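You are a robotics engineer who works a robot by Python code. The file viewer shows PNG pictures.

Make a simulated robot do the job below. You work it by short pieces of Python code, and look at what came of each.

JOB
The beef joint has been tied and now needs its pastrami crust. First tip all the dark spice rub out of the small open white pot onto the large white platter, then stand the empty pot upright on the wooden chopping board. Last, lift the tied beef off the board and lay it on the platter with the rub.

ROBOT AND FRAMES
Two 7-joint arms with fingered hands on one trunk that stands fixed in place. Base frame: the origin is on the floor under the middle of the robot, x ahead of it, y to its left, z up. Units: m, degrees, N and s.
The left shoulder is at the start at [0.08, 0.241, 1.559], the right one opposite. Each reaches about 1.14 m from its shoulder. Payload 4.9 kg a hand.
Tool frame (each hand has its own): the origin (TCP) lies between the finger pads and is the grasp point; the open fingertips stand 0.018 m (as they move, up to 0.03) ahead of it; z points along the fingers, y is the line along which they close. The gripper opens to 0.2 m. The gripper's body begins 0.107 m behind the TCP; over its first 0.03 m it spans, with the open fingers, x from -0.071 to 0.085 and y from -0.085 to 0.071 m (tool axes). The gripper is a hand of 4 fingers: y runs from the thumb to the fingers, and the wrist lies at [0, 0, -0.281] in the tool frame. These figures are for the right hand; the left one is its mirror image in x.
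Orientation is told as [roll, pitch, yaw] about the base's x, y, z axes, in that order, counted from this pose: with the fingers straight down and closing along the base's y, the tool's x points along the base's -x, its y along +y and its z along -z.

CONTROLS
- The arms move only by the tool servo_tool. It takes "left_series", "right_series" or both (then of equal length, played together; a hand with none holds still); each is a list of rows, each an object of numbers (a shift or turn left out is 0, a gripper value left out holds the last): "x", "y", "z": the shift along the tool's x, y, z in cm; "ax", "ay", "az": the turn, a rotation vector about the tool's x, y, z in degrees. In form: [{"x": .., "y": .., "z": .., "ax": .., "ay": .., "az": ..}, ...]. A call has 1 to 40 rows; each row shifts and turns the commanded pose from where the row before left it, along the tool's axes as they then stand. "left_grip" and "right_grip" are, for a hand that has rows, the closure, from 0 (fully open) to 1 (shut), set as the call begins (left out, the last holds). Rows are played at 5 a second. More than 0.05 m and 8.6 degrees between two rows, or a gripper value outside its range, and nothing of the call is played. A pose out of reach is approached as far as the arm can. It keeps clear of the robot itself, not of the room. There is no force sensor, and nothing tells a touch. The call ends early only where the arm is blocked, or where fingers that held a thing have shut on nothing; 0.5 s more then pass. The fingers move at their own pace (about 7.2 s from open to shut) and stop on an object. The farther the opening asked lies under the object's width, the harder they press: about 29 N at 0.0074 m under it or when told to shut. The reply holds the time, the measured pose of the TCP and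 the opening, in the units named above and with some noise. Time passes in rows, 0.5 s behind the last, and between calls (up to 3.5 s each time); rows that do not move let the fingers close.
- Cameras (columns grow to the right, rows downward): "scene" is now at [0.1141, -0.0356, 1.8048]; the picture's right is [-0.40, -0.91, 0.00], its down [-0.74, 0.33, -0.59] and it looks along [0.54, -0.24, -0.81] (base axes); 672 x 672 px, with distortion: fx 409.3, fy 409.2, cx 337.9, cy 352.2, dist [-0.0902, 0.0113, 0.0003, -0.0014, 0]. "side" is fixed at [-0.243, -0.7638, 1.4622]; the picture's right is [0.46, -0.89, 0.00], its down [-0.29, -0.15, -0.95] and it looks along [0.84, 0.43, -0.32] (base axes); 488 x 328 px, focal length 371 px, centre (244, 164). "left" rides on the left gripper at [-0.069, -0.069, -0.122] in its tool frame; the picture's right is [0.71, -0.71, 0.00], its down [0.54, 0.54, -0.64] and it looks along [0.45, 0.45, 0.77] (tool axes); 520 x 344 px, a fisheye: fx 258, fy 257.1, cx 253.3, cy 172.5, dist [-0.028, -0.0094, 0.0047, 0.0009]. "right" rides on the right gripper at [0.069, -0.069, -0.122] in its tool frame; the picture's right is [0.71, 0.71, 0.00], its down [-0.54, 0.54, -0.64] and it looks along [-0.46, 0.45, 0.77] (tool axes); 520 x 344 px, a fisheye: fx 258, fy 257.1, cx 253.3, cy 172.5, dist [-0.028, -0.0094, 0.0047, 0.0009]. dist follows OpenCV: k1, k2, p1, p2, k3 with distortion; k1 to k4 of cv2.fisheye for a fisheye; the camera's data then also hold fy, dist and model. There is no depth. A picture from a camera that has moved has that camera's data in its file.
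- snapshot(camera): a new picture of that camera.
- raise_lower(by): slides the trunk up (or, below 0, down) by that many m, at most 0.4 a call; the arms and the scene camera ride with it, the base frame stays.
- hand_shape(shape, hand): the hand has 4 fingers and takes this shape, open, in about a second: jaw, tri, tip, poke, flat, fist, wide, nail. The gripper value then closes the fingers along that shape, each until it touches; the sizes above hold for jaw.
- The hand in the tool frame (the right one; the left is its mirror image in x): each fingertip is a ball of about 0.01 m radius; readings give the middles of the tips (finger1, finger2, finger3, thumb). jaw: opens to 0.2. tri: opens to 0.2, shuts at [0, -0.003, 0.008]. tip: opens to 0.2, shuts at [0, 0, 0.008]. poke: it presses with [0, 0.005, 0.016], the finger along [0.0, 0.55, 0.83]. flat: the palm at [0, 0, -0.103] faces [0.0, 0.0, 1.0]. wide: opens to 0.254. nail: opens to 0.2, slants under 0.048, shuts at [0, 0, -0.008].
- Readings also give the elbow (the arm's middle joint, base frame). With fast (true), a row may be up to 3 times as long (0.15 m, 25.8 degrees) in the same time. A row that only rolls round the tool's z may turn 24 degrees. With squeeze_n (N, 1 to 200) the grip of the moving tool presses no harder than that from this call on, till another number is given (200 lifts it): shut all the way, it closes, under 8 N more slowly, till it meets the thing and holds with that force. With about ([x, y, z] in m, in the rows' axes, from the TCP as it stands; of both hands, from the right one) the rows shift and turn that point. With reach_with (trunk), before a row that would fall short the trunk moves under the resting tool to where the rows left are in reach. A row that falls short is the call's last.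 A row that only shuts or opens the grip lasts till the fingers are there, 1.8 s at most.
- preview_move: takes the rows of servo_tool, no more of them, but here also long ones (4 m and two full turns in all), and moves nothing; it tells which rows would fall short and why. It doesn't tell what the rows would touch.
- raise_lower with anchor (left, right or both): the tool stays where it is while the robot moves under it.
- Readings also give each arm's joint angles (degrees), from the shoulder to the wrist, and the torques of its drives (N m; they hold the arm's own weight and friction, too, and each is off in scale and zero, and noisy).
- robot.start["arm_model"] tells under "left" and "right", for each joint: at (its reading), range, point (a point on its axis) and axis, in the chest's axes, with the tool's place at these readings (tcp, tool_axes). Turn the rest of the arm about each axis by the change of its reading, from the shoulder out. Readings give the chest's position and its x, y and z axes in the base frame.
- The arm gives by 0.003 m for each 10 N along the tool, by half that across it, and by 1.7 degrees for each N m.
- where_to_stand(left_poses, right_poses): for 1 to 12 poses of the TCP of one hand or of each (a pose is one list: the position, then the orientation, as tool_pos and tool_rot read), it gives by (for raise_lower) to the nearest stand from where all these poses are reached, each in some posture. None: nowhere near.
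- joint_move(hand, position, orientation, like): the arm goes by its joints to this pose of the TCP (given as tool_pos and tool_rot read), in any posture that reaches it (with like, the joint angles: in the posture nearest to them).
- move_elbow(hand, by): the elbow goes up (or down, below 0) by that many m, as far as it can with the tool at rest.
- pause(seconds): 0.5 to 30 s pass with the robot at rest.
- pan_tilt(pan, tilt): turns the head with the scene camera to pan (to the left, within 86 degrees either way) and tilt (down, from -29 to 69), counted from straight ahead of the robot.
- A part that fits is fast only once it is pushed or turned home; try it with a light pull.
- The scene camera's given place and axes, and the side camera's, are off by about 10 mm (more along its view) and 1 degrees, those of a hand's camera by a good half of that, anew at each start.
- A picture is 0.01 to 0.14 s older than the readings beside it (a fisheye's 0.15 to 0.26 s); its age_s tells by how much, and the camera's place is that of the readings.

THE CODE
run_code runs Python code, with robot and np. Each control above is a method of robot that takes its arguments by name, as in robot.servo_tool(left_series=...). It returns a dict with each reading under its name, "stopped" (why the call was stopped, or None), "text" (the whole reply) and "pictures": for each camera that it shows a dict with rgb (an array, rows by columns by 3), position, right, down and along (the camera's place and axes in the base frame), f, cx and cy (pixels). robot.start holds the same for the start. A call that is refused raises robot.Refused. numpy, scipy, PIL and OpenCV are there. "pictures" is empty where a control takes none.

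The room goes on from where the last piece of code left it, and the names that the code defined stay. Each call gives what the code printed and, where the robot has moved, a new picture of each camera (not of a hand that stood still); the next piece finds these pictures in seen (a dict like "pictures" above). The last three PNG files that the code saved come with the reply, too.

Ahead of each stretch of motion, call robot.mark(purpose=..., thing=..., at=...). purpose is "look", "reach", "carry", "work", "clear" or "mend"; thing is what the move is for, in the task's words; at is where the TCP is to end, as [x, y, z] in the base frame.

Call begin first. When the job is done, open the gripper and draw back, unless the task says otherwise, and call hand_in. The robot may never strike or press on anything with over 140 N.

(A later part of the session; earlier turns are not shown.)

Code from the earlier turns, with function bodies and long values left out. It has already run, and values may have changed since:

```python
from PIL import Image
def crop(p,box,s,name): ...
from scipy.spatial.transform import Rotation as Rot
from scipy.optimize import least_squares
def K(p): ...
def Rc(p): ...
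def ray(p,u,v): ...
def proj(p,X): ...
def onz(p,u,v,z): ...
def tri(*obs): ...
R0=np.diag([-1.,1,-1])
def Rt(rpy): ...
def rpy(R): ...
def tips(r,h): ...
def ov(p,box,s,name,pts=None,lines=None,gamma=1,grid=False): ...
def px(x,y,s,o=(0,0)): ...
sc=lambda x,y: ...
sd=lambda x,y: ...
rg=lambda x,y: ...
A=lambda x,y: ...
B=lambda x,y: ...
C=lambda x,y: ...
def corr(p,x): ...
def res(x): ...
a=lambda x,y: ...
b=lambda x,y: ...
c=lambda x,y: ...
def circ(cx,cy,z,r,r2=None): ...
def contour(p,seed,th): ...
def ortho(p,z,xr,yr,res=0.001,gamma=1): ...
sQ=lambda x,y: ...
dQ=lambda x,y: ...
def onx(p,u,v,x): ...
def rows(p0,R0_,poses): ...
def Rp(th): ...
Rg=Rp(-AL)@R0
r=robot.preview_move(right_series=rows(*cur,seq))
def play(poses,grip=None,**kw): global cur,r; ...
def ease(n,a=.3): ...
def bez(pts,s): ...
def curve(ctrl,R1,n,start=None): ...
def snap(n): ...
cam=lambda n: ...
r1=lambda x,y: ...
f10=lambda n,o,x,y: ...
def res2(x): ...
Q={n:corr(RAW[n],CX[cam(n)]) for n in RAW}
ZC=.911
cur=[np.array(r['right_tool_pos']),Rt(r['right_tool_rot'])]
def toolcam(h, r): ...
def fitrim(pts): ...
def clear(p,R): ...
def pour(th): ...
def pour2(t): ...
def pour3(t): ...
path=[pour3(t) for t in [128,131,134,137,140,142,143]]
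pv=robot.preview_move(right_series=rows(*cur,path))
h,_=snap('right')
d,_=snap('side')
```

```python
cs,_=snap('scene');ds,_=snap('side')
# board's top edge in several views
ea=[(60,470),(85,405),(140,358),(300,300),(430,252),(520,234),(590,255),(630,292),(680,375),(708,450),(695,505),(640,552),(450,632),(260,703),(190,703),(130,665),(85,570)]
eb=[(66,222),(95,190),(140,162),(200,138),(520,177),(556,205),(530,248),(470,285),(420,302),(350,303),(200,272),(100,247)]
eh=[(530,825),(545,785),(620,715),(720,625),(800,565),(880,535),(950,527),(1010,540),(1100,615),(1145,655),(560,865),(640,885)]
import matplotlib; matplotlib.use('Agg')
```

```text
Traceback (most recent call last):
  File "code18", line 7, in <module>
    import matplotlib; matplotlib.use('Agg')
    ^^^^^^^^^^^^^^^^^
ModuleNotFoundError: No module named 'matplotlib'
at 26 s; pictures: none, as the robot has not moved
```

```python
def sdf(X,x):
    cx,cy,hx,hy,rr,yaw=x[:6];cs_,sn=np.cos(yaw),np.sin(yaw);d=X[:2]-[cx,cy];q=np.abs([cs_*d[0]+sn*d[1],-sn*d[0]+cs_*d[1]])-[hx-rr,hy-rr]
    return np.linalg.norm(np.maximum(q,0))+min(q.max(),0)-rr
obs=[a(*q) for q in ea]+[b(*q) for q in eb]+[(Q['right1'],)+px(*q,3) for q in eh]
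sb=least_squares(lambda x:[sdf(onz(*o,x[6]),x) for o in obs],[.775,-.09,.15,.2,.08,0,.945]);print(sb.x,np.round(sb.fun*1000))
Rz=lambda d:Rot.from_euler('z',d,degrees=True).as_matrix()
ZB=sb.x[6]
Rpl=Rz(45)@Rg; ppl=np.array([.72,.03,.9451+ZB-ZC])
p0=cur[0].copy();ctrl=[p0,[.68,-.66,1.10],[.62,-.55,1.12],[.64,-.1,1.13],ppl+[0,0,.16],ppl+[0,0,.03]]
n=28;path=[]
e1=np.r_[ease(23,.22),np.ones(n-23)];e2=ease(n,.25);e3=np.r_[np.zeros(10),ease(15,.4),np.ones(3)]
for i in range(n): path.append((bez(ctrl,e2[i]),Rz(45*e3[i])@Rp(143*(1-e1[i]))@Rg))
rw=rows(*cur,path)
for q,w in zip(path,rw): print(q[0],q[0]-.281*q[1][:,2],round(np.linalg.norm([w['x'],w['y'],w['z']]),1),round(np.linalg.norm([w['ax'],w['ay'],w['az']]),1),round(clear(*q)[0],3))
print(robot.preview_move(right_series=rw)['text'])
```

```text
[ 0.7707 -0.0896  0.1478  0.2013  0.0947  0.0298  0.9511] [-1. -1. -1. -1.  2.  1. -3. -3. -2. -2.  1.  0.  2.  1.  1. -3. -1. -2.
 -3.  4.  6.  2.  3.  7. -3.  2.  2.  3. -1.  2.  2.  0. -2. -1. -1. -2.
 -2. -1. -1. -1. -5.]
[ 0.6809 -0.655   1.1438] [ 0.5206 -0.4947  0.9779] 0.1 0.8 0.027
[ 0.6808 -0.6551  1.1416] [ 0.5157 -0.49    0.9853] 0.2 2.4 0.036
[ 0.6803 -0.6546  1.1383] [ 0.5079 -0.4822  0.9984] 0.3 4.0 0.051
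[ 0.6791 -0.6525  1.1342] [ 0.4981 -0.4715  1.0185] 0.5 5.5 0.065
[ 0.677  -0.6475  1.1298] [ 0.4872 -0.4577  1.0466] 0.7 7.1 0.076
[ 0.6738 -0.6374  1.1257] [ 0.4777 -0.4413  1.0805] 1.1 8.0 0.087
[ 0.6695 -0.6197  1.1222] [ 0.4709 -0.421   1.1159] 1.9 8.0 0.098
[ 0.6648 -0.5935  1.1199] [ 0.4674 -0.3962  1.1527] 2.7 8.0 0.103
[ 0.6604 -0.5604  1.1189] [ 0.4682 -0.3682  1.19  ] 3.3 8.0 0.111
[ 0.6569 -0.5209  1.1187] [ 0.4735 -0.3375  1.2269] 4.0 8.0 0.123
[ 0.6545 -0.476   1.1192] [ 0.4823 -0.3062  1.2623] 4.5 8.0 0.124
[ 0.6536 -0.4267  1.12  ] [ 0.4937 -0.276   1.2952] 4.9 8.1 0.127
[ 0.6541 -0.3744  1.1208] [ 0.5088 -0.247   1.3248] 5.2 8.2 0.148
[ 0.6563 -0.3203  1.1214] [ 0.5283 -0.2192  1.3503] 5.4 8.5 0.153
[ 0.6601 -0.2661  1.1215] [ 0.5532 -0.1925  1.3707] 5.4 8.8 0.158
[ 0.6653 -0.213   1.1207] [ 0.5839 -0.1661  1.3855] 5.3 9.2 0.174
[ 0.6718 -0.1626  1.1186] [ 0.6208 -0.1388  1.3939] 5.1 9.4 0.196
[ 0.6794 -0.1162  1.1149] [ 0.6628 -0.1102  1.3954] 4.7 9.4 0.22
[ 0.6875 -0.0749  1.1092] [ 0.704  -0.0793  1.3897] 4.2 8.7 0.245
[ 0.6959 -0.0398  1.1008] [ 0.7389 -0.0477  1.3784] 3.7 7.2 0.267
[ 0.7039 -0.0115  1.0894] [ 0.7661 -0.0188  1.3633] 3.2 5.4 0.283
[0.7105 0.0081 1.0754] [0.7842 0.0033 1.3465] 2.5 3.7 0.292
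[0.7151 0.0198 1.0606] [0.7925 0.0175 1.3308] 1.9 2.2 0.295
[0.7179 0.0259 1.0463] [0.7953 0.0254 1.3164] 1.6 1.2 0.294
[0.7193 0.0288 1.0336] [0.7968 0.0288 1.3037] 1.3 0.4 0.29
[0.7199 0.0298 1.0237] [0.7973 0.0298 1.2938] 1.0 0.0 0.286
[0.72   0.03   1.0173] [0.7974 0.03   1.2874] 0.6 0.0 0.283
[0.72   0.03   1.0152] [0.7975 0.03   1.2853] 0.2 0.0 0.282
every row is in reach
right fingertips at the last pose, as now bent (base frame): [[0.684, -0.008, 1.02], [0.684, 0.065, 1.021], [0.753, 0.064, 1.001], [0.754, -0.008, 1.0]]
at 26 s; pictures: scene, side
```

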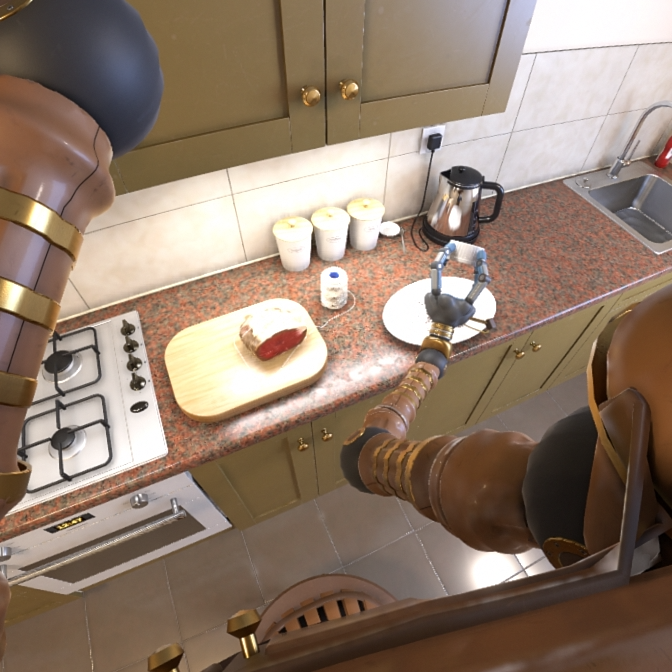

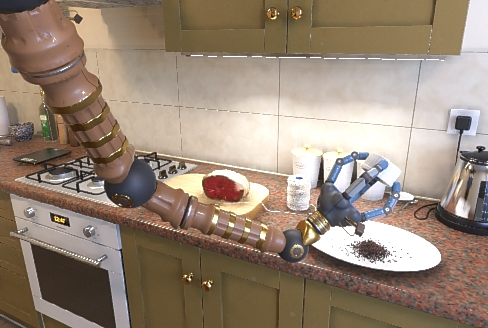

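```python
ppl=np.array([.724,.028,.9451+ZB-ZC])
ctrl=[p0,[.68,-.66,1.10],[.62,-.55,1.12],[.64,-.1,1.13],ppl+[0,0,.16],ppl+[0,0,.025]]
n=33;path=[]
e1=np.r_[ease(26,.2),np.ones(n-26)];e2=ease(n,.25);e3=np.r_[np.zeros(11),ease(18,.4),np.ones(4)]
for i in range(n): path.append((bez(ctrl,e2[i]),Rz(45*e3[i])@Rp(143*(1-e1[i]))@Rg))
robot.mark(purpose='carry',thing='empty pot, to the wooden chopping board',at=ppl.tolist())
play(path)
h,_=snap('right');h2=h;ov(h,(0,0,520,344),3,'a.png')
d,_=snap('side');ov(d,(120,110,290,240),7,'b.png',tips(r,'right'),[circ(.722,.028,ZB,.042)])
cs,_=snap('scene');ov(cs,(360,250,520,370),7,'c.png')
```

```text
stopped None t 34.2 pos [0.7254, 0.0254, 1.0121] cmd [0.724  0.028  1.0102] rot [11.9, 11.1, 46.1] [11.4619 11.2392 46.1315]
 w 0.083 [[0.0516, -0.0001, 0.0074], [-0.0005, 0.0532, 0.0081], [-0.0491, -0.0003, 0.008], [0.0003, -0.0508, 0.0077]] 
 q [-46.1, 66.4, 85.9, 50.9, 109.8, 94.2, 39.0] tau [-2.24, 34.71, -11.86, 5.99, -0.33, 0.73, -0.15] elb [0.3946, 0.0284, 1.3825] chest [0.0074, 0.0019, 1.5579]
at 34 s; pictures: scene, right, side, a.png, b.png, c.png
```

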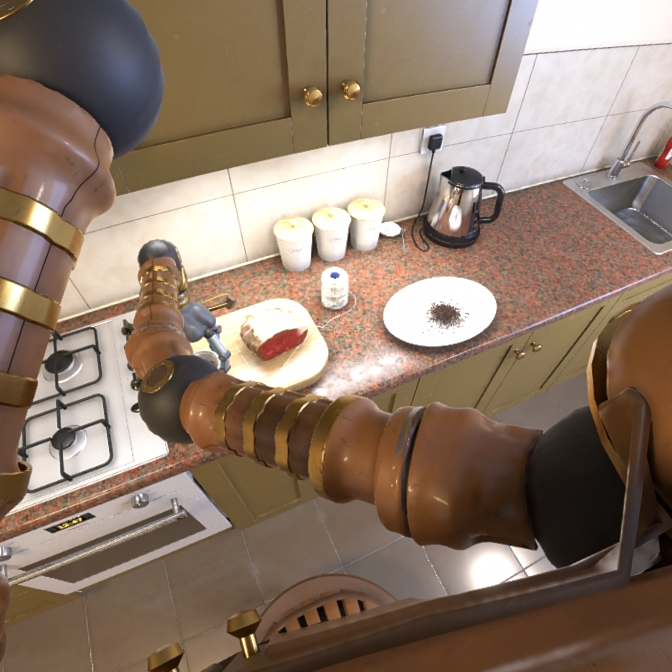

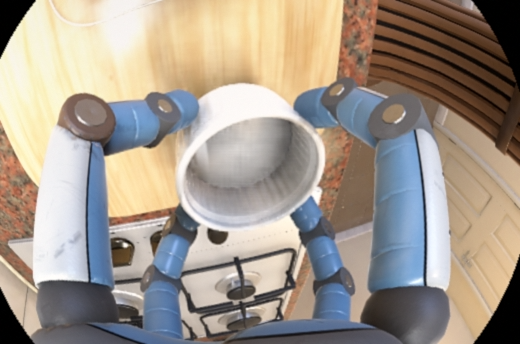

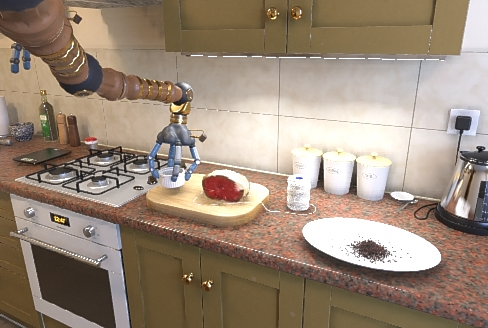

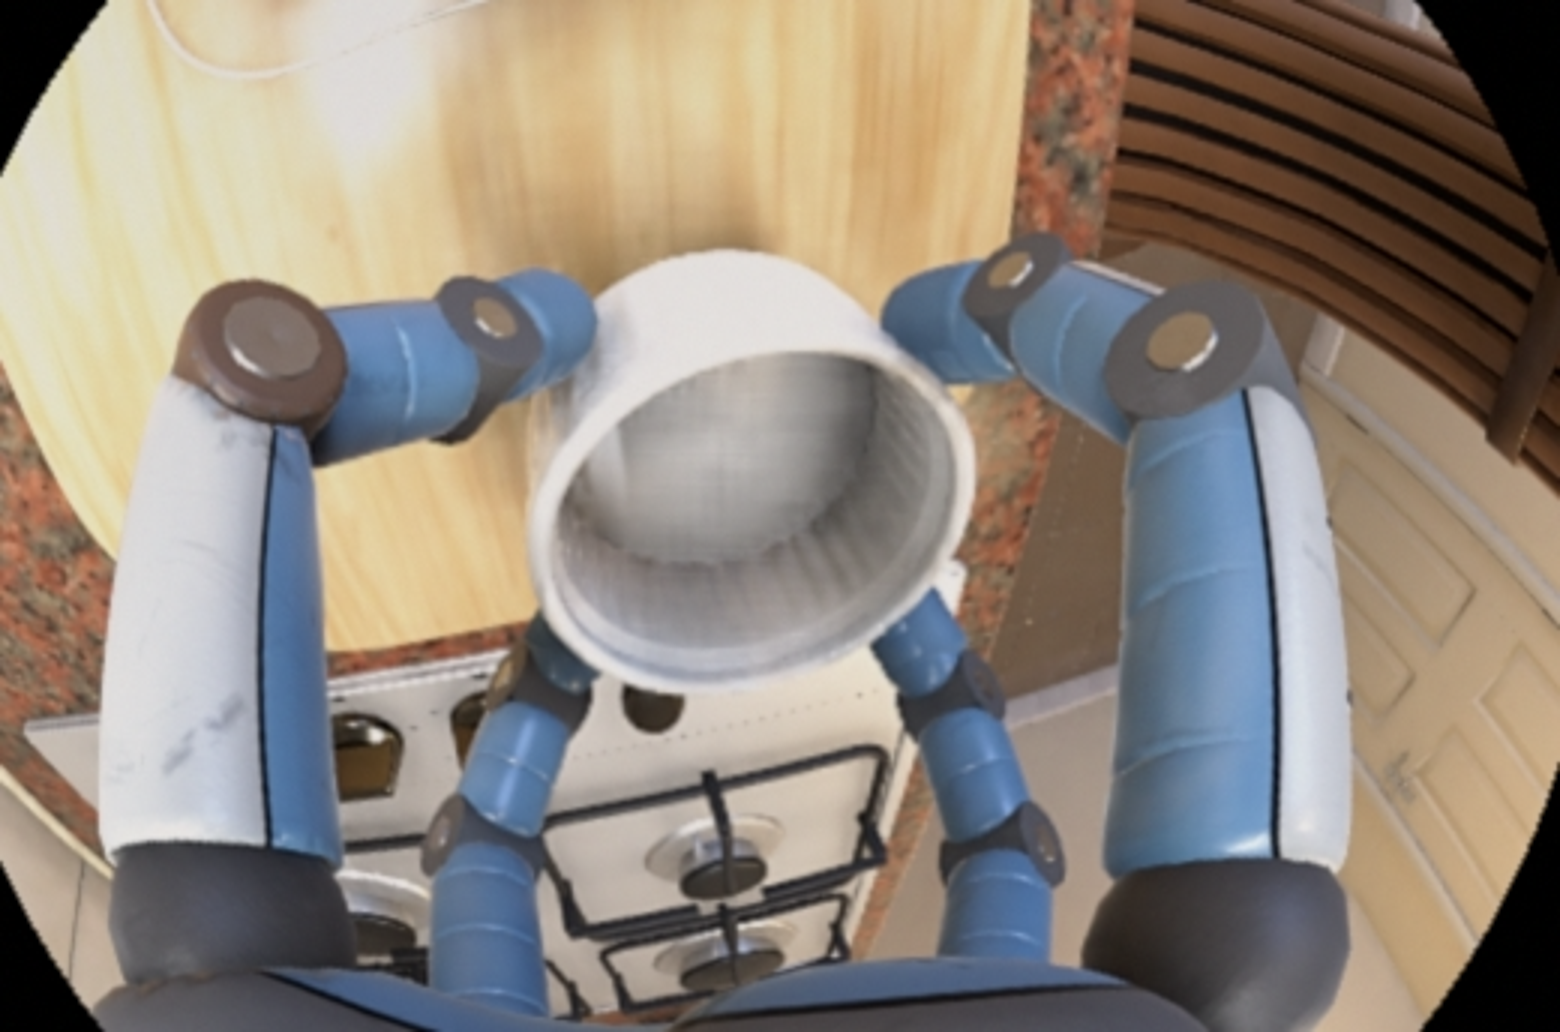

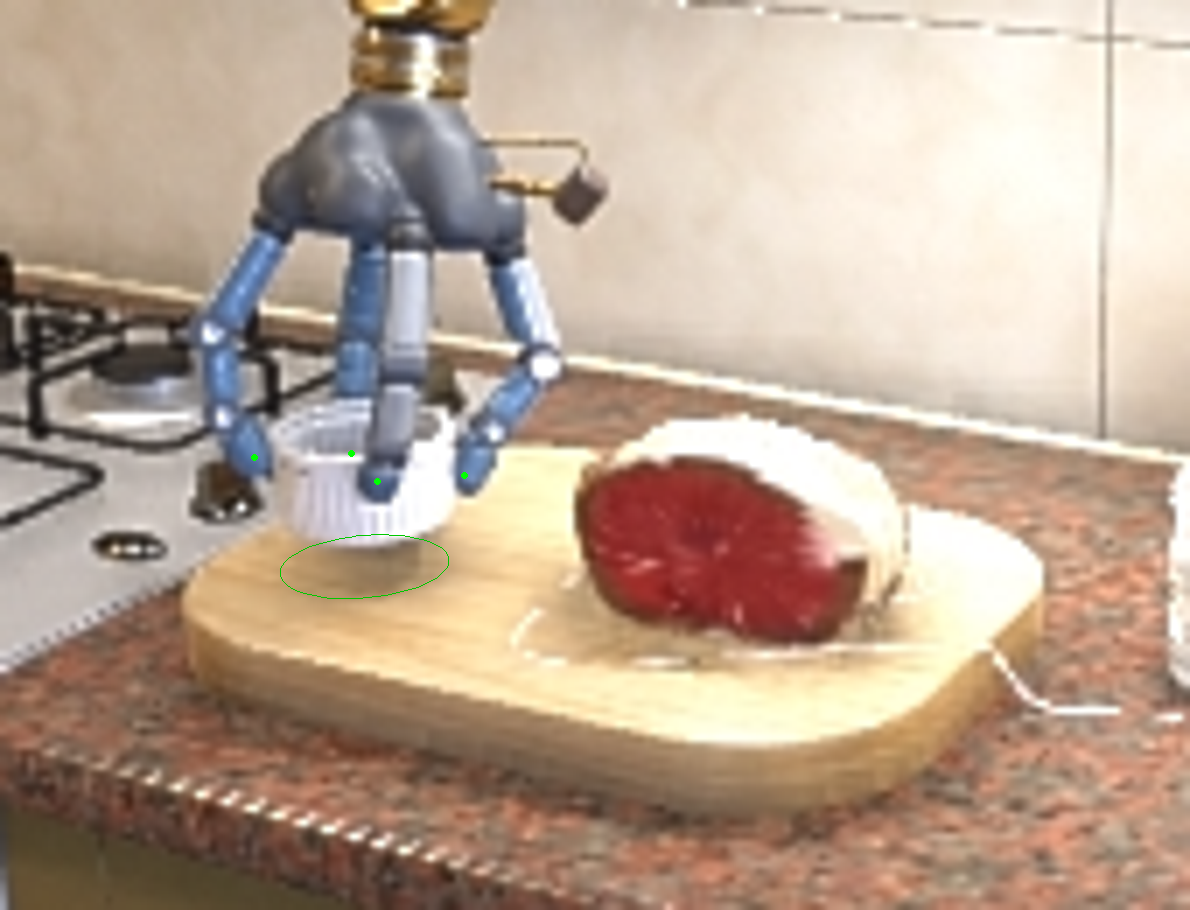

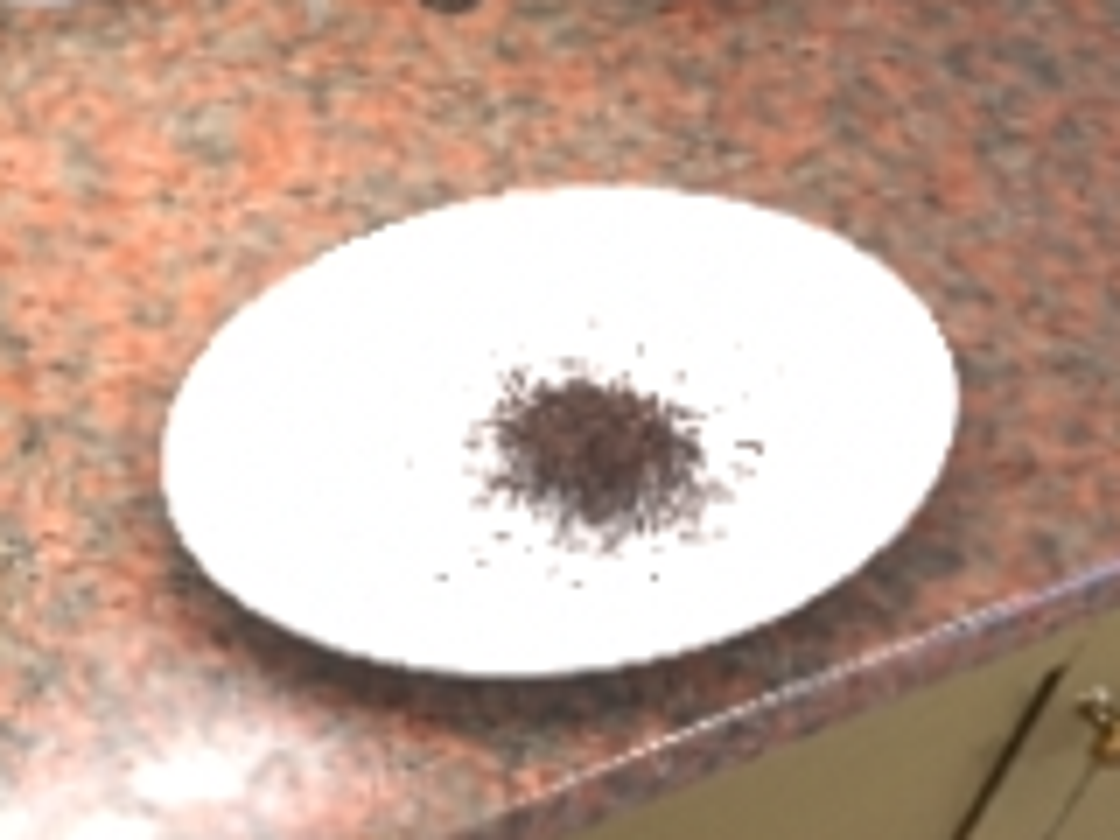

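```python
obs2=obs+[(h2,)+px(*q,3) for q in [(1030,50),(1018,200),(400,645),(500,627),(30,430),(80,530)]]
sb=least_squares(lambda x:[sdf(onz(*o,x[6]),x) for o in obs2],sb.x);print(sb.x,np.round(sb.fun[-6:]*1000))
csP=cs
print('heap',onz(cs,*px(600,452,7,(360,250)),.925))
tgt=cur[0]+[0,0,-.028]
play([(cur[0]+(tgt-cur[0])*s,cur[1]) for s in (.2,.5,.75,.9,1)])
h,_=snap('right');ov(h,(0,0,520,344),3,'a.png')
d,_=snap('side');ov(d,(120,110,290,240),7,'b.png',tips(r,'right'),[circ(.722,.028,ZB,.042)])
```

```text
[ 0.7724 -0.0889  0.148   0.2015  0.0944  0.0209  0.9502] [-4. -3. -0.  1.  1.  4.]
heap [ 0.6847 -0.6591  0.925 ]
stopped None t 35.6 pos [0.7263, 0.0261, 0.9842] cmd [0.724  0.028  0.9822] rot [11.9, 11.1, 46.1] [11.4619 11.2392 46.1315]
 w 0.083 [[0.0508, 0.0009, 0.0075], [-0.0005, 0.0532, 0.0081], [-0.0491, -0.0003, 0.008], [0.0003, -0.0508, 0.0077]] 
 q [-44.4, 65.1, 86.4, 46.8, 110.1, 91.6, 40.8] tau [-1.31, 34.62, -10.1, 4.92, -0.2, 0.62, -0.16] elb [0.3998, 0.0135, 1.3734] chest [0.0075, 0.0019, 1.5579]
at 36 s; pictures: scene, right, side, a.png, b.png
```

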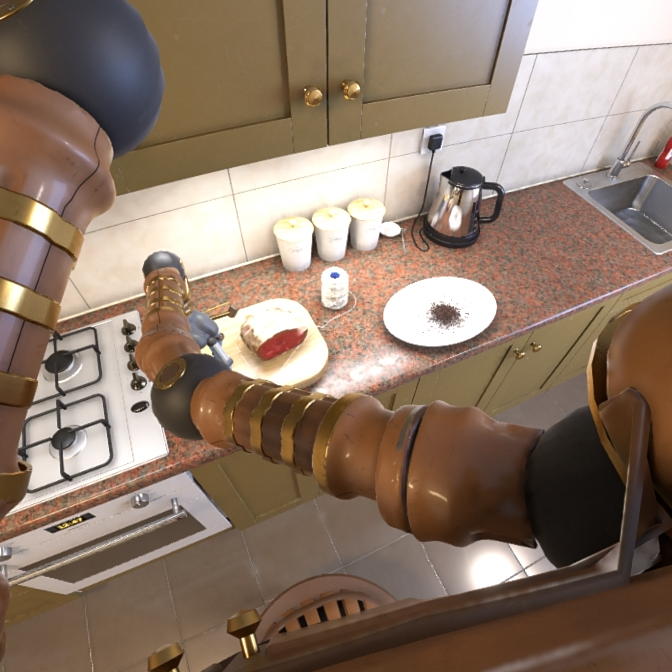

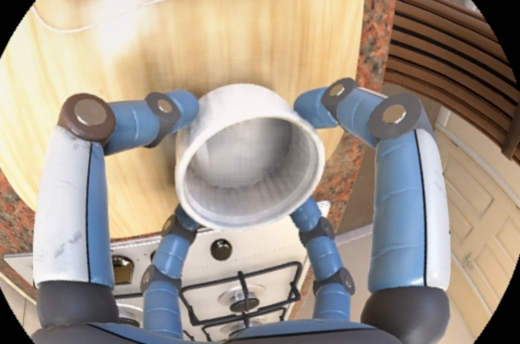

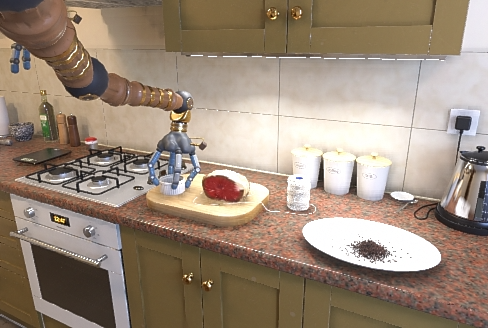

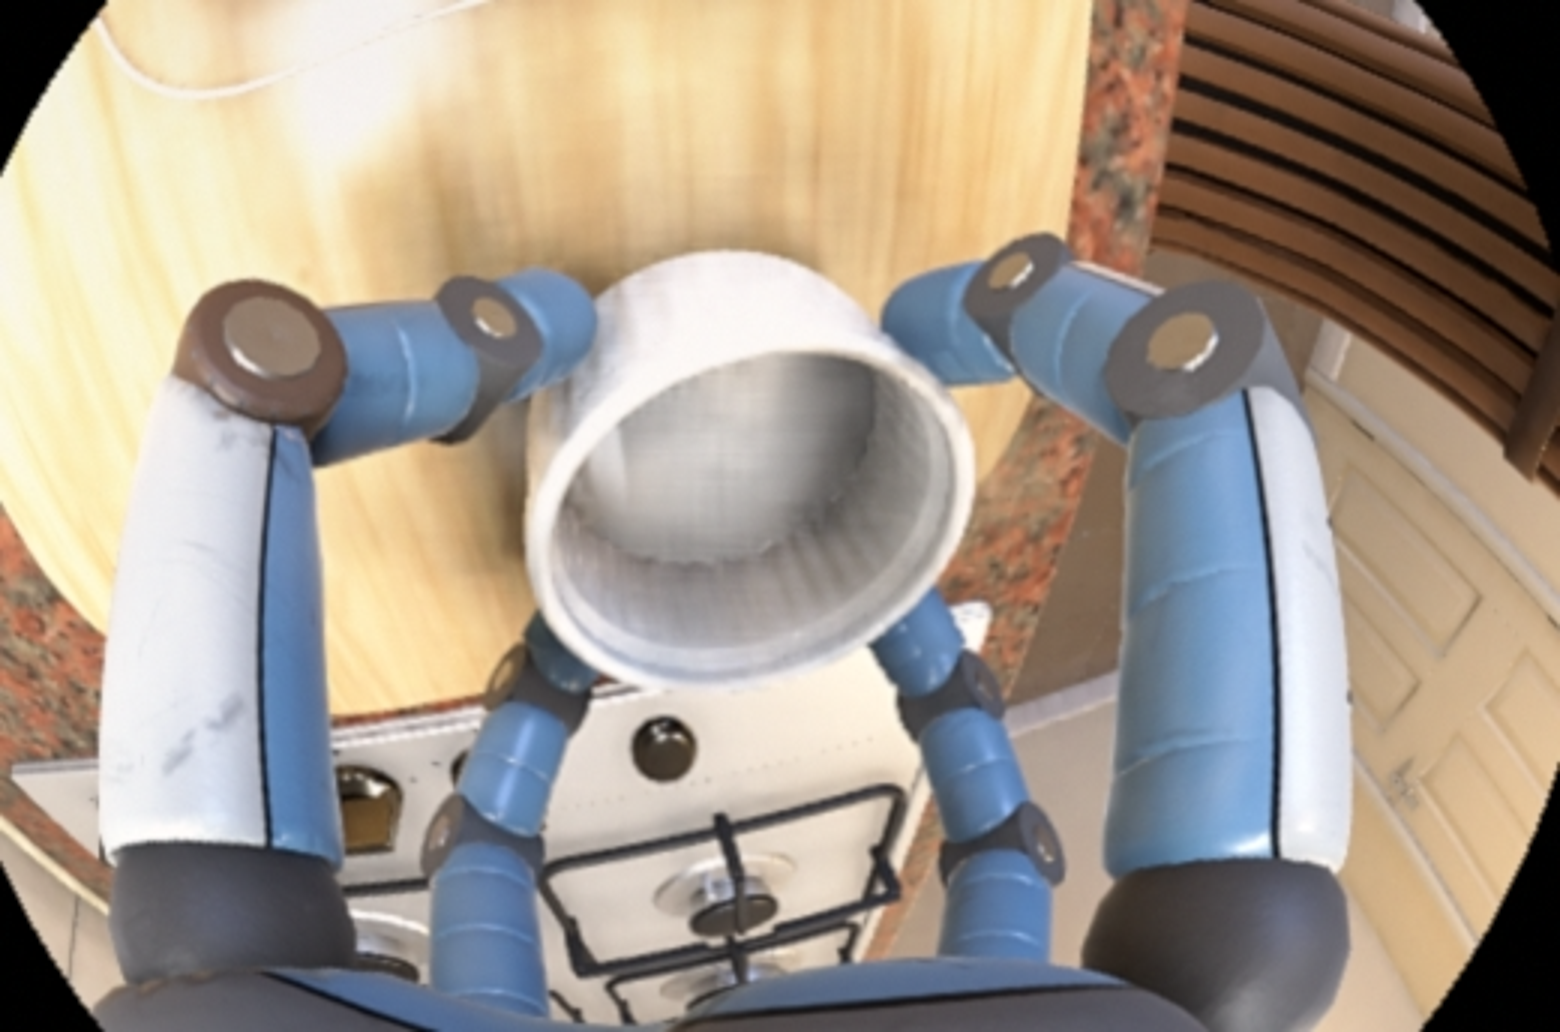

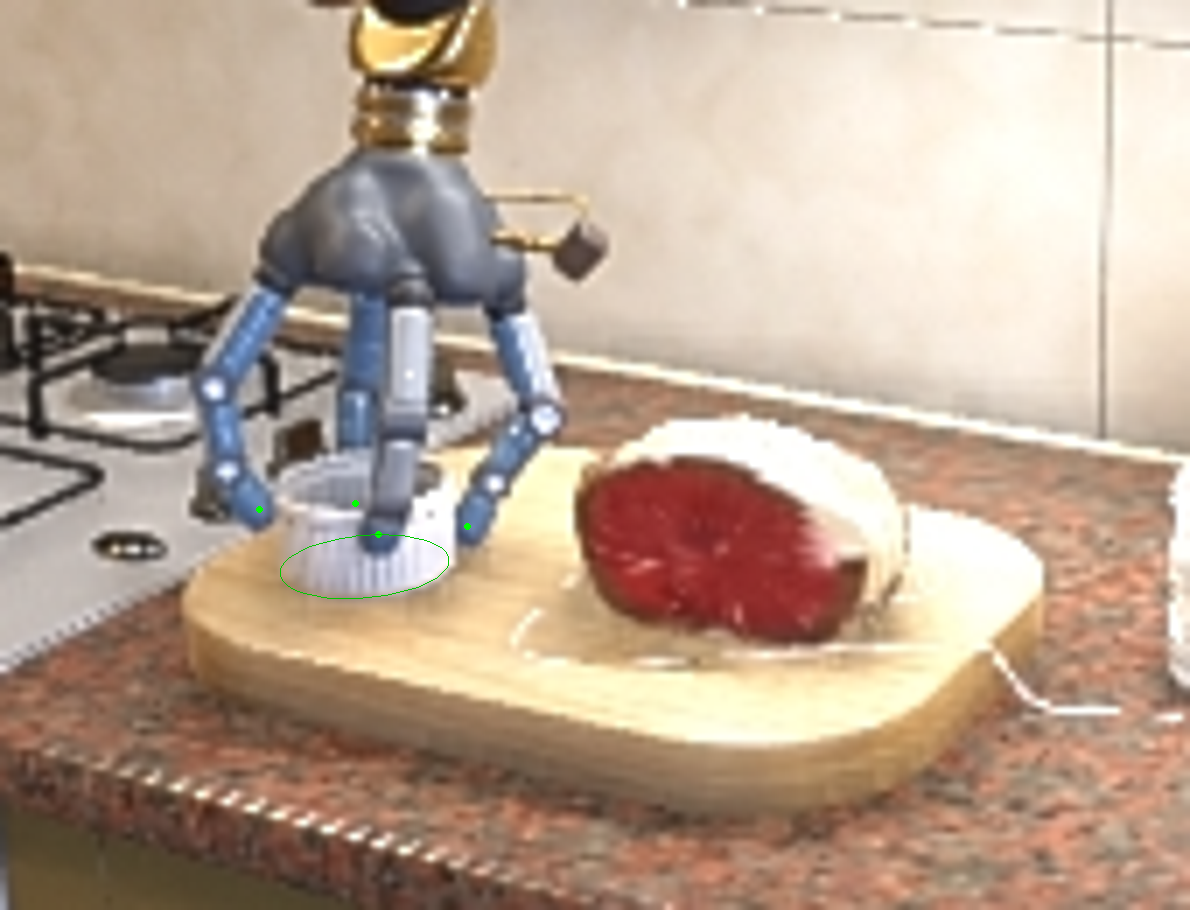

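```python
h3=h
play([(cur[0]+[0,0,-.002],cur[1]),(cur[0]+[0,0,-.0035],cur[1])])
h,_=snap('right')
for hh in (h3,h): print(hh['position'])
Image.fromarray(np.hstack([ov(hh,(150,60,350,260),4,None) for hh in (h3,h)])).save('a.png')
# beef landmarks
S8=lambda x,y:(Q['scene'],)+px(x,y,8,(225,290)); D8=lambda x,y:(Q['side'],)+px(x-800,y,8,(178,145)); H1=lambda x,y:(Q['right1'],)+px(x,y,3)
print('face right',tri(S8(655,312),D8(1326,353),H1(800,772)))
print('face centre',tri(S8(445,420),D8(1135,320)))
print('face bottom-right',tri(S8(590,430),D8(1285,450),H1(815,697)))
print('face left',tri(S8(255,470),D8(998,285)))
def barrel(cx,cy,cz,hx,hy,hz,yaw,k=.12):
    L=[];t=np.linspace(0,2*np.pi,50);se=lambda v:np.sign(v)*np.abs(v)**.8
    for s in (-1,-.5,0,.5,1):
        f=1-k*s*s;L.append(np.c_[hx*s+0*t,f*hy*se(np.cos(t)),f*hz*se(np.sin(t))]@Rz(yaw).T+[cx,cy,cz])
    return L
L=barrel(.775,-.163,.996,.05,.076,.047,8)
Image.fromarray(np.hstack([ov(Q['scene'],(225,290,325,380),6,None,lines=L,gamma=3),ov(Q['side'],(178,145,278,235),6,None,lines=L,gamma=2),ov(Q['right1'],(220,225,330,315),6,None,lines=L,gamma=2)])).save('b.png')
```

```text
stopped None t 36.1 pos [0.7257, 0.0265, 0.9825] cmd [0.724  0.028  0.9787] rot [11.9, 11.0, 46.1] [11.4619 11.2392 46.1315]
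 w 0.0832 [[0.0508, 0.0009, 0.0075], [-0.0005, 0.0532, 0.0081], [-0.0501, 0.001, 0.0077], [0.0, -0.0505, 0.0085]] 
 q [-44.3, 65.0, 86.5, 46.6, 110.2, 91.3, 40.9] tau [-0.45, 32.87, -8.86, 4.85, -0.08, 0.25, -0.11] elb [0.4019, 0.0107, 1.3728] chest [0.007, 0.0019, 1.558]
[ 0.7578 -0.0705  1.0998]
[ 0.757  -0.0698  1.0979]
face right (array([ 0.7386, -0.2509,  1.0009]), [0.001, 0.0023, 0.0018])
face centre (array([ 0.7174, -0.1732,  1.0106]), [0.0009, 0.0009])
face bottom-right (array([ 0.7361, -0.227 ,  0.956 ]), [0.0031, 0.005, 0.0024])
face left (array([ 0.7148, -0.1113,  1.0177]), [0.0017, 0.0017])
at 36 s; pictures: scene, side, a.png, b.png
```

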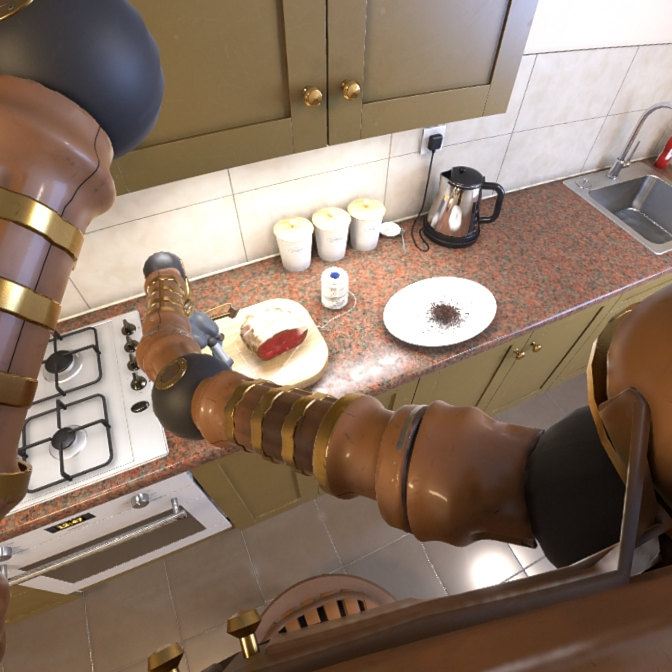

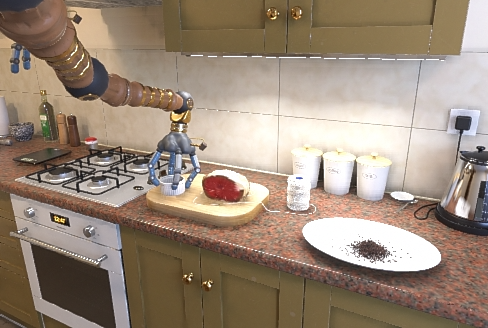

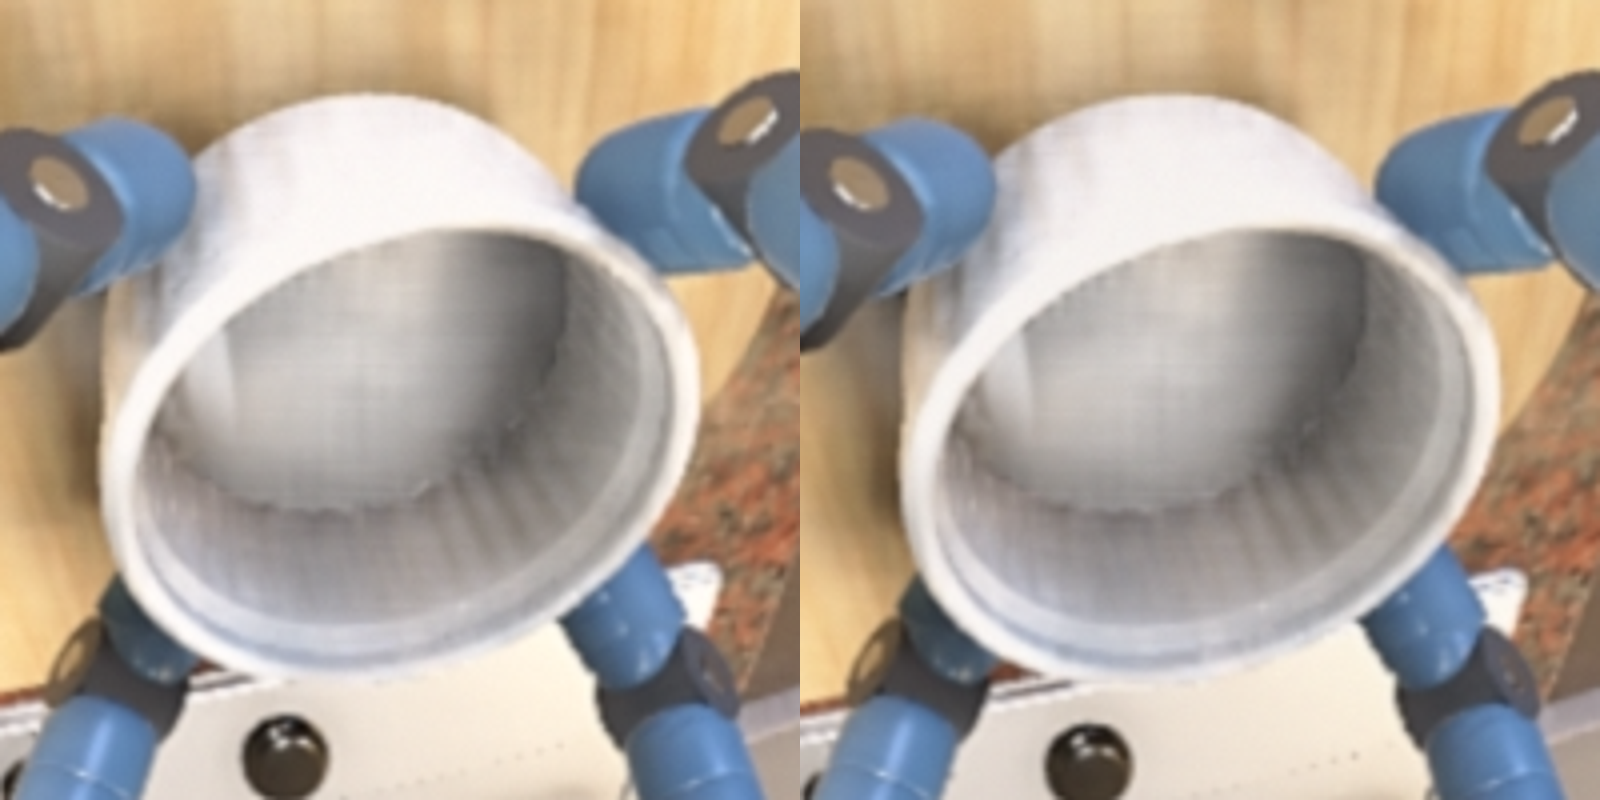

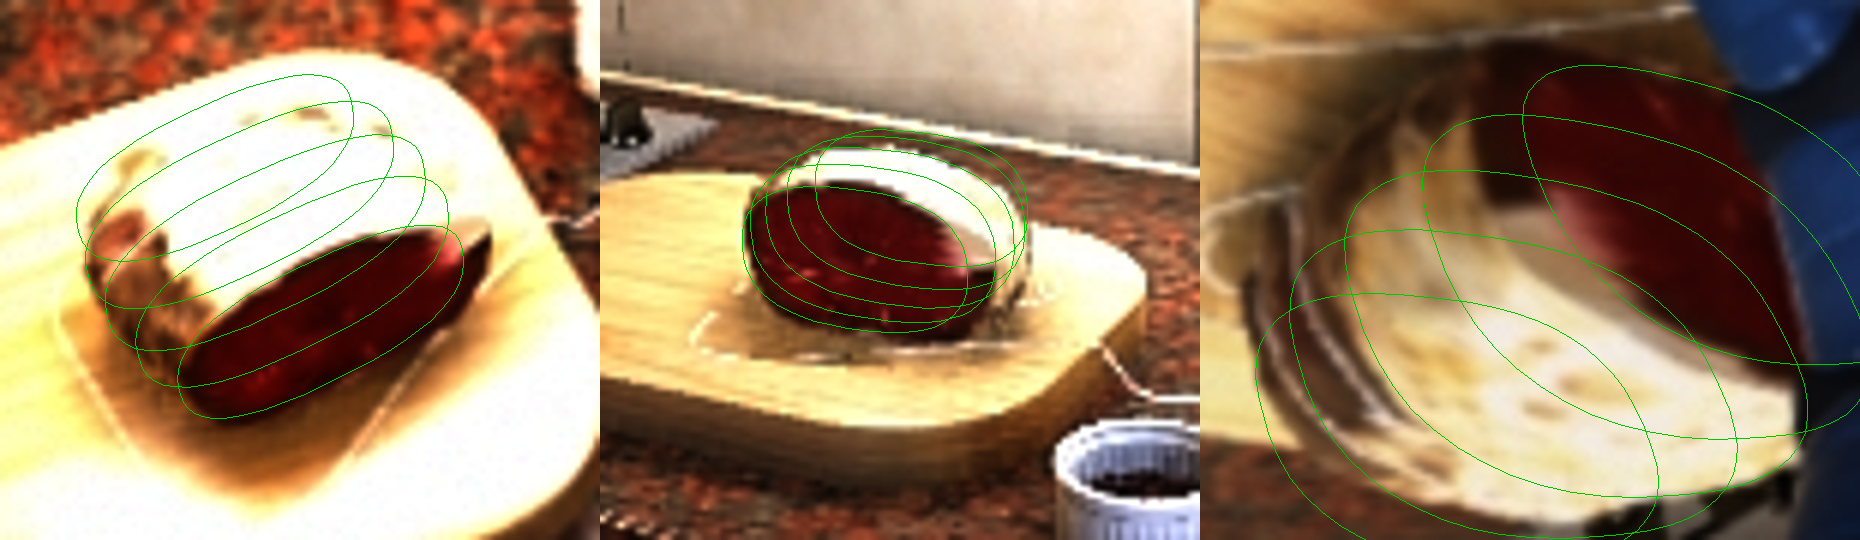

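```python
off=np.array([.002,-.002,.002])   # measured minus commanded
cur[0]=cur[0]+off
pa=cur[0].copy()
robot.mark(purpose='clear',thing='empty pot',at=(pa+[0,0,.062]).tolist())
play([(pa+[0,0,z],cur[1]) for z in (.001,.002,.003,.006,.018,.036,.052,.062)],grip=0)
Rb=Rz(100)@R0; pb=np.array([.775,-.17,.99]); preb=np.array([.772,-.17,1.085])
path=curve([cur[0]+[-.005,-.015,.06],preb+[-.03,.10,.012],preb],Rb,13)
for q in path: print(q[0],q[0]-.281*q[1][:,2],(q[0]+np.array([[.11,0,.008],[0,-.11,.008]])@q[1].T).ravel())
print(robot.preview_move(right_series=rows(*cur,path+[(pb,Rb),([.74,-.2,1.06],Rb),([.70,-.63,1.05],Rb),([.70,-.63,.96],Rb)]))['text'])
```

```text
stopped None t 38.2 pos [0.7272, 0.0252, 1.0435] cmd [0.726  0.026  1.0427] rot [11.9, 11.1, 46.1] [11.4619 11.2392 46.1315]
 w 0.1965 [[0.1097, -0.0005, 0.0082], [-0.0004, 0.1095, 0.0076], [-0.1098, -0.0006, 0.0078], [0.0002, -0.1102, 0.0081]] 
 q [-47.6, 68.3, 85.9, 54.7, 108.4, 96.5, 37.1] tau [-0.55, 32.43, -11.63, 4.14, -0.34, 0.55, 0.12] elb [0.3887, 0.038, 1.3967] chest [0.0072, 0.002, 1.5579]
[0.7258 0.0252 1.0458] [0.8022 0.0257 1.3162] [ 0.6498 -0.0537  1.0591  0.7995 -0.0516  1.0168]
[0.7253 0.0218 1.0546] [0.7988 0.0238 1.3259] [ 0.6525 -0.0602  1.0667  0.8024 -0.0517  1.026 ]
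[0.7256 0.013  1.0677] [0.7939 0.0172 1.3403] [ 0.6582 -0.0737  1.0777  0.808  -0.0549  1.0399]
[ 0.7281 -0.0045  1.0808] [0.789  0.0022 1.355 ] [ 0.669  -0.0973  1.0879  0.8172 -0.0639  1.0543]
[ 0.7328 -0.0272  1.0886] [ 0.7851 -0.0187  1.3646] [ 0.6836 -0.1258  1.0928  0.8283 -0.0766  1.0639]
[ 0.7385 -0.0509  1.092 ] [ 0.782  -0.0414  1.3694] [ 0.6998 -0.1542  1.0935  0.8393 -0.0897  1.0694]
[ 0.7447 -0.0747  1.0927] [ 0.7793 -0.0652  1.3714] [ 0.717  -0.1814  1.0917  0.8496 -0.1024  1.0726]
[ 0.7512 -0.0984  1.0919] [ 0.7769 -0.0899  1.3716] [ 0.7348 -0.2074  1.0887  0.8589 -0.1147  1.0745]
[ 0.7579 -0.122   1.0902] [ 0.7749 -0.1154  1.3706] [ 0.7531 -0.2321  1.0851  0.8671 -0.1267  1.0756]
[ 0.764  -0.1431  1.0881] [ 0.7734 -0.1389  1.3689] [ 0.7697 -0.253   1.0815  0.8735 -0.1373  1.0763]
[ 0.7684 -0.1581  1.0864] [ 0.7725 -0.1561  1.3674] [ 0.7816 -0.2673  1.079   0.8775 -0.1448  1.0767]
[ 0.7711 -0.167   1.0854] [ 0.7721 -0.1665  1.3664] [ 0.7887 -0.2756  1.0775  0.8797 -0.1494  1.0769]
[ 0.772 -0.17   1.085] [ 0.772 -0.17   1.366] [ 0.7911 -0.2783  1.077   0.8803 -0.1509  1.077 ]
every row is in reach
right fingertips at the last pose, as now bent (base frame): [[0.718, -0.739, 0.948], [0.591, -0.649, 0.949], [0.68, -0.522, 0.949], [0.807, -0.611, 0.948]]
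at 38 s; pictures: scene, right, side
```

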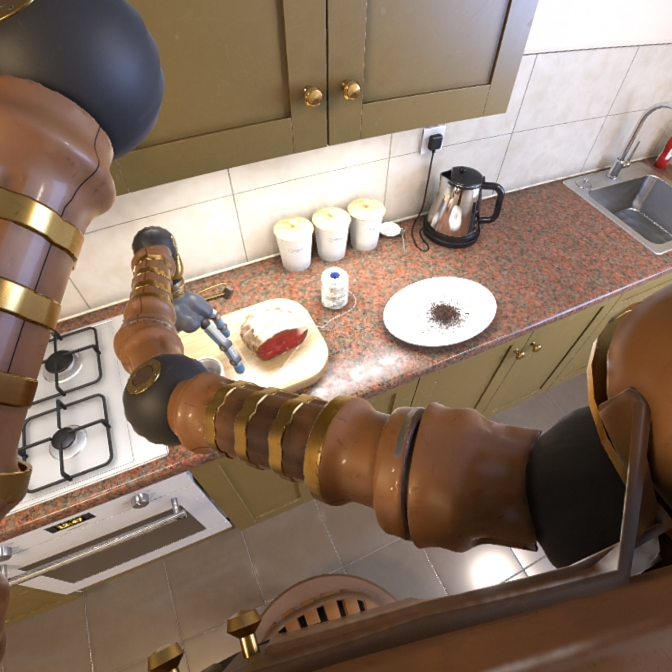

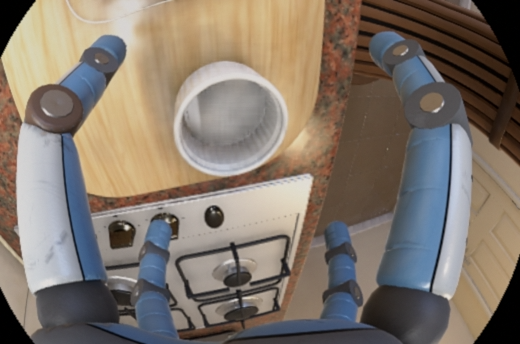

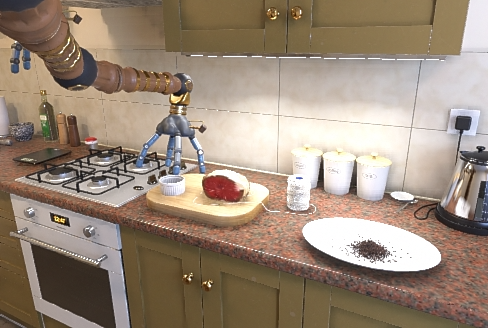

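```python
robot.mark(purpose='reach',thing='tied beef',at=pb.tolist())
play(path)
h,_=snap('right');h4=h
L=barrel(.775,-.17,.996,.055,.078,.047,10)
ov(h,(0,0,520,344),3,'a.png')
ov(h,(100,0,420,300),3,'c.png',lines=L)
d,_=snap('side');ov(d,(120,40,300,240),5,'b.png',tips(r,'right'))
```

```text
stopped None t 41.9 pos [0.7713, -0.1714, 1.0842] cmd [ 0.772 -0.17   1.085] rot [0.3, -0.4, 100.1] [  0.   0. 100.]
 w 0.1994 [[0.1097, -0.0005, 0.0082], [-0.0006, 0.1094, 0.0079], [-0.109, 0.0003, 0.0076], [0.0002, -0.1102, 0.0081]] 
 q [-44.1, 61.8, 78.6, 79.0, 120.1, 94.9, -40.8] tau [-0.64, 28.91, -14.65, 8.18, -0.1, 0.12, -0.21] elb [0.393, 0.0092, 1.3573] chest [0.0073, 0.0023, 1.5599]
at 42 s; pictures: scene, right, side, a.png, c.png, b.png
```

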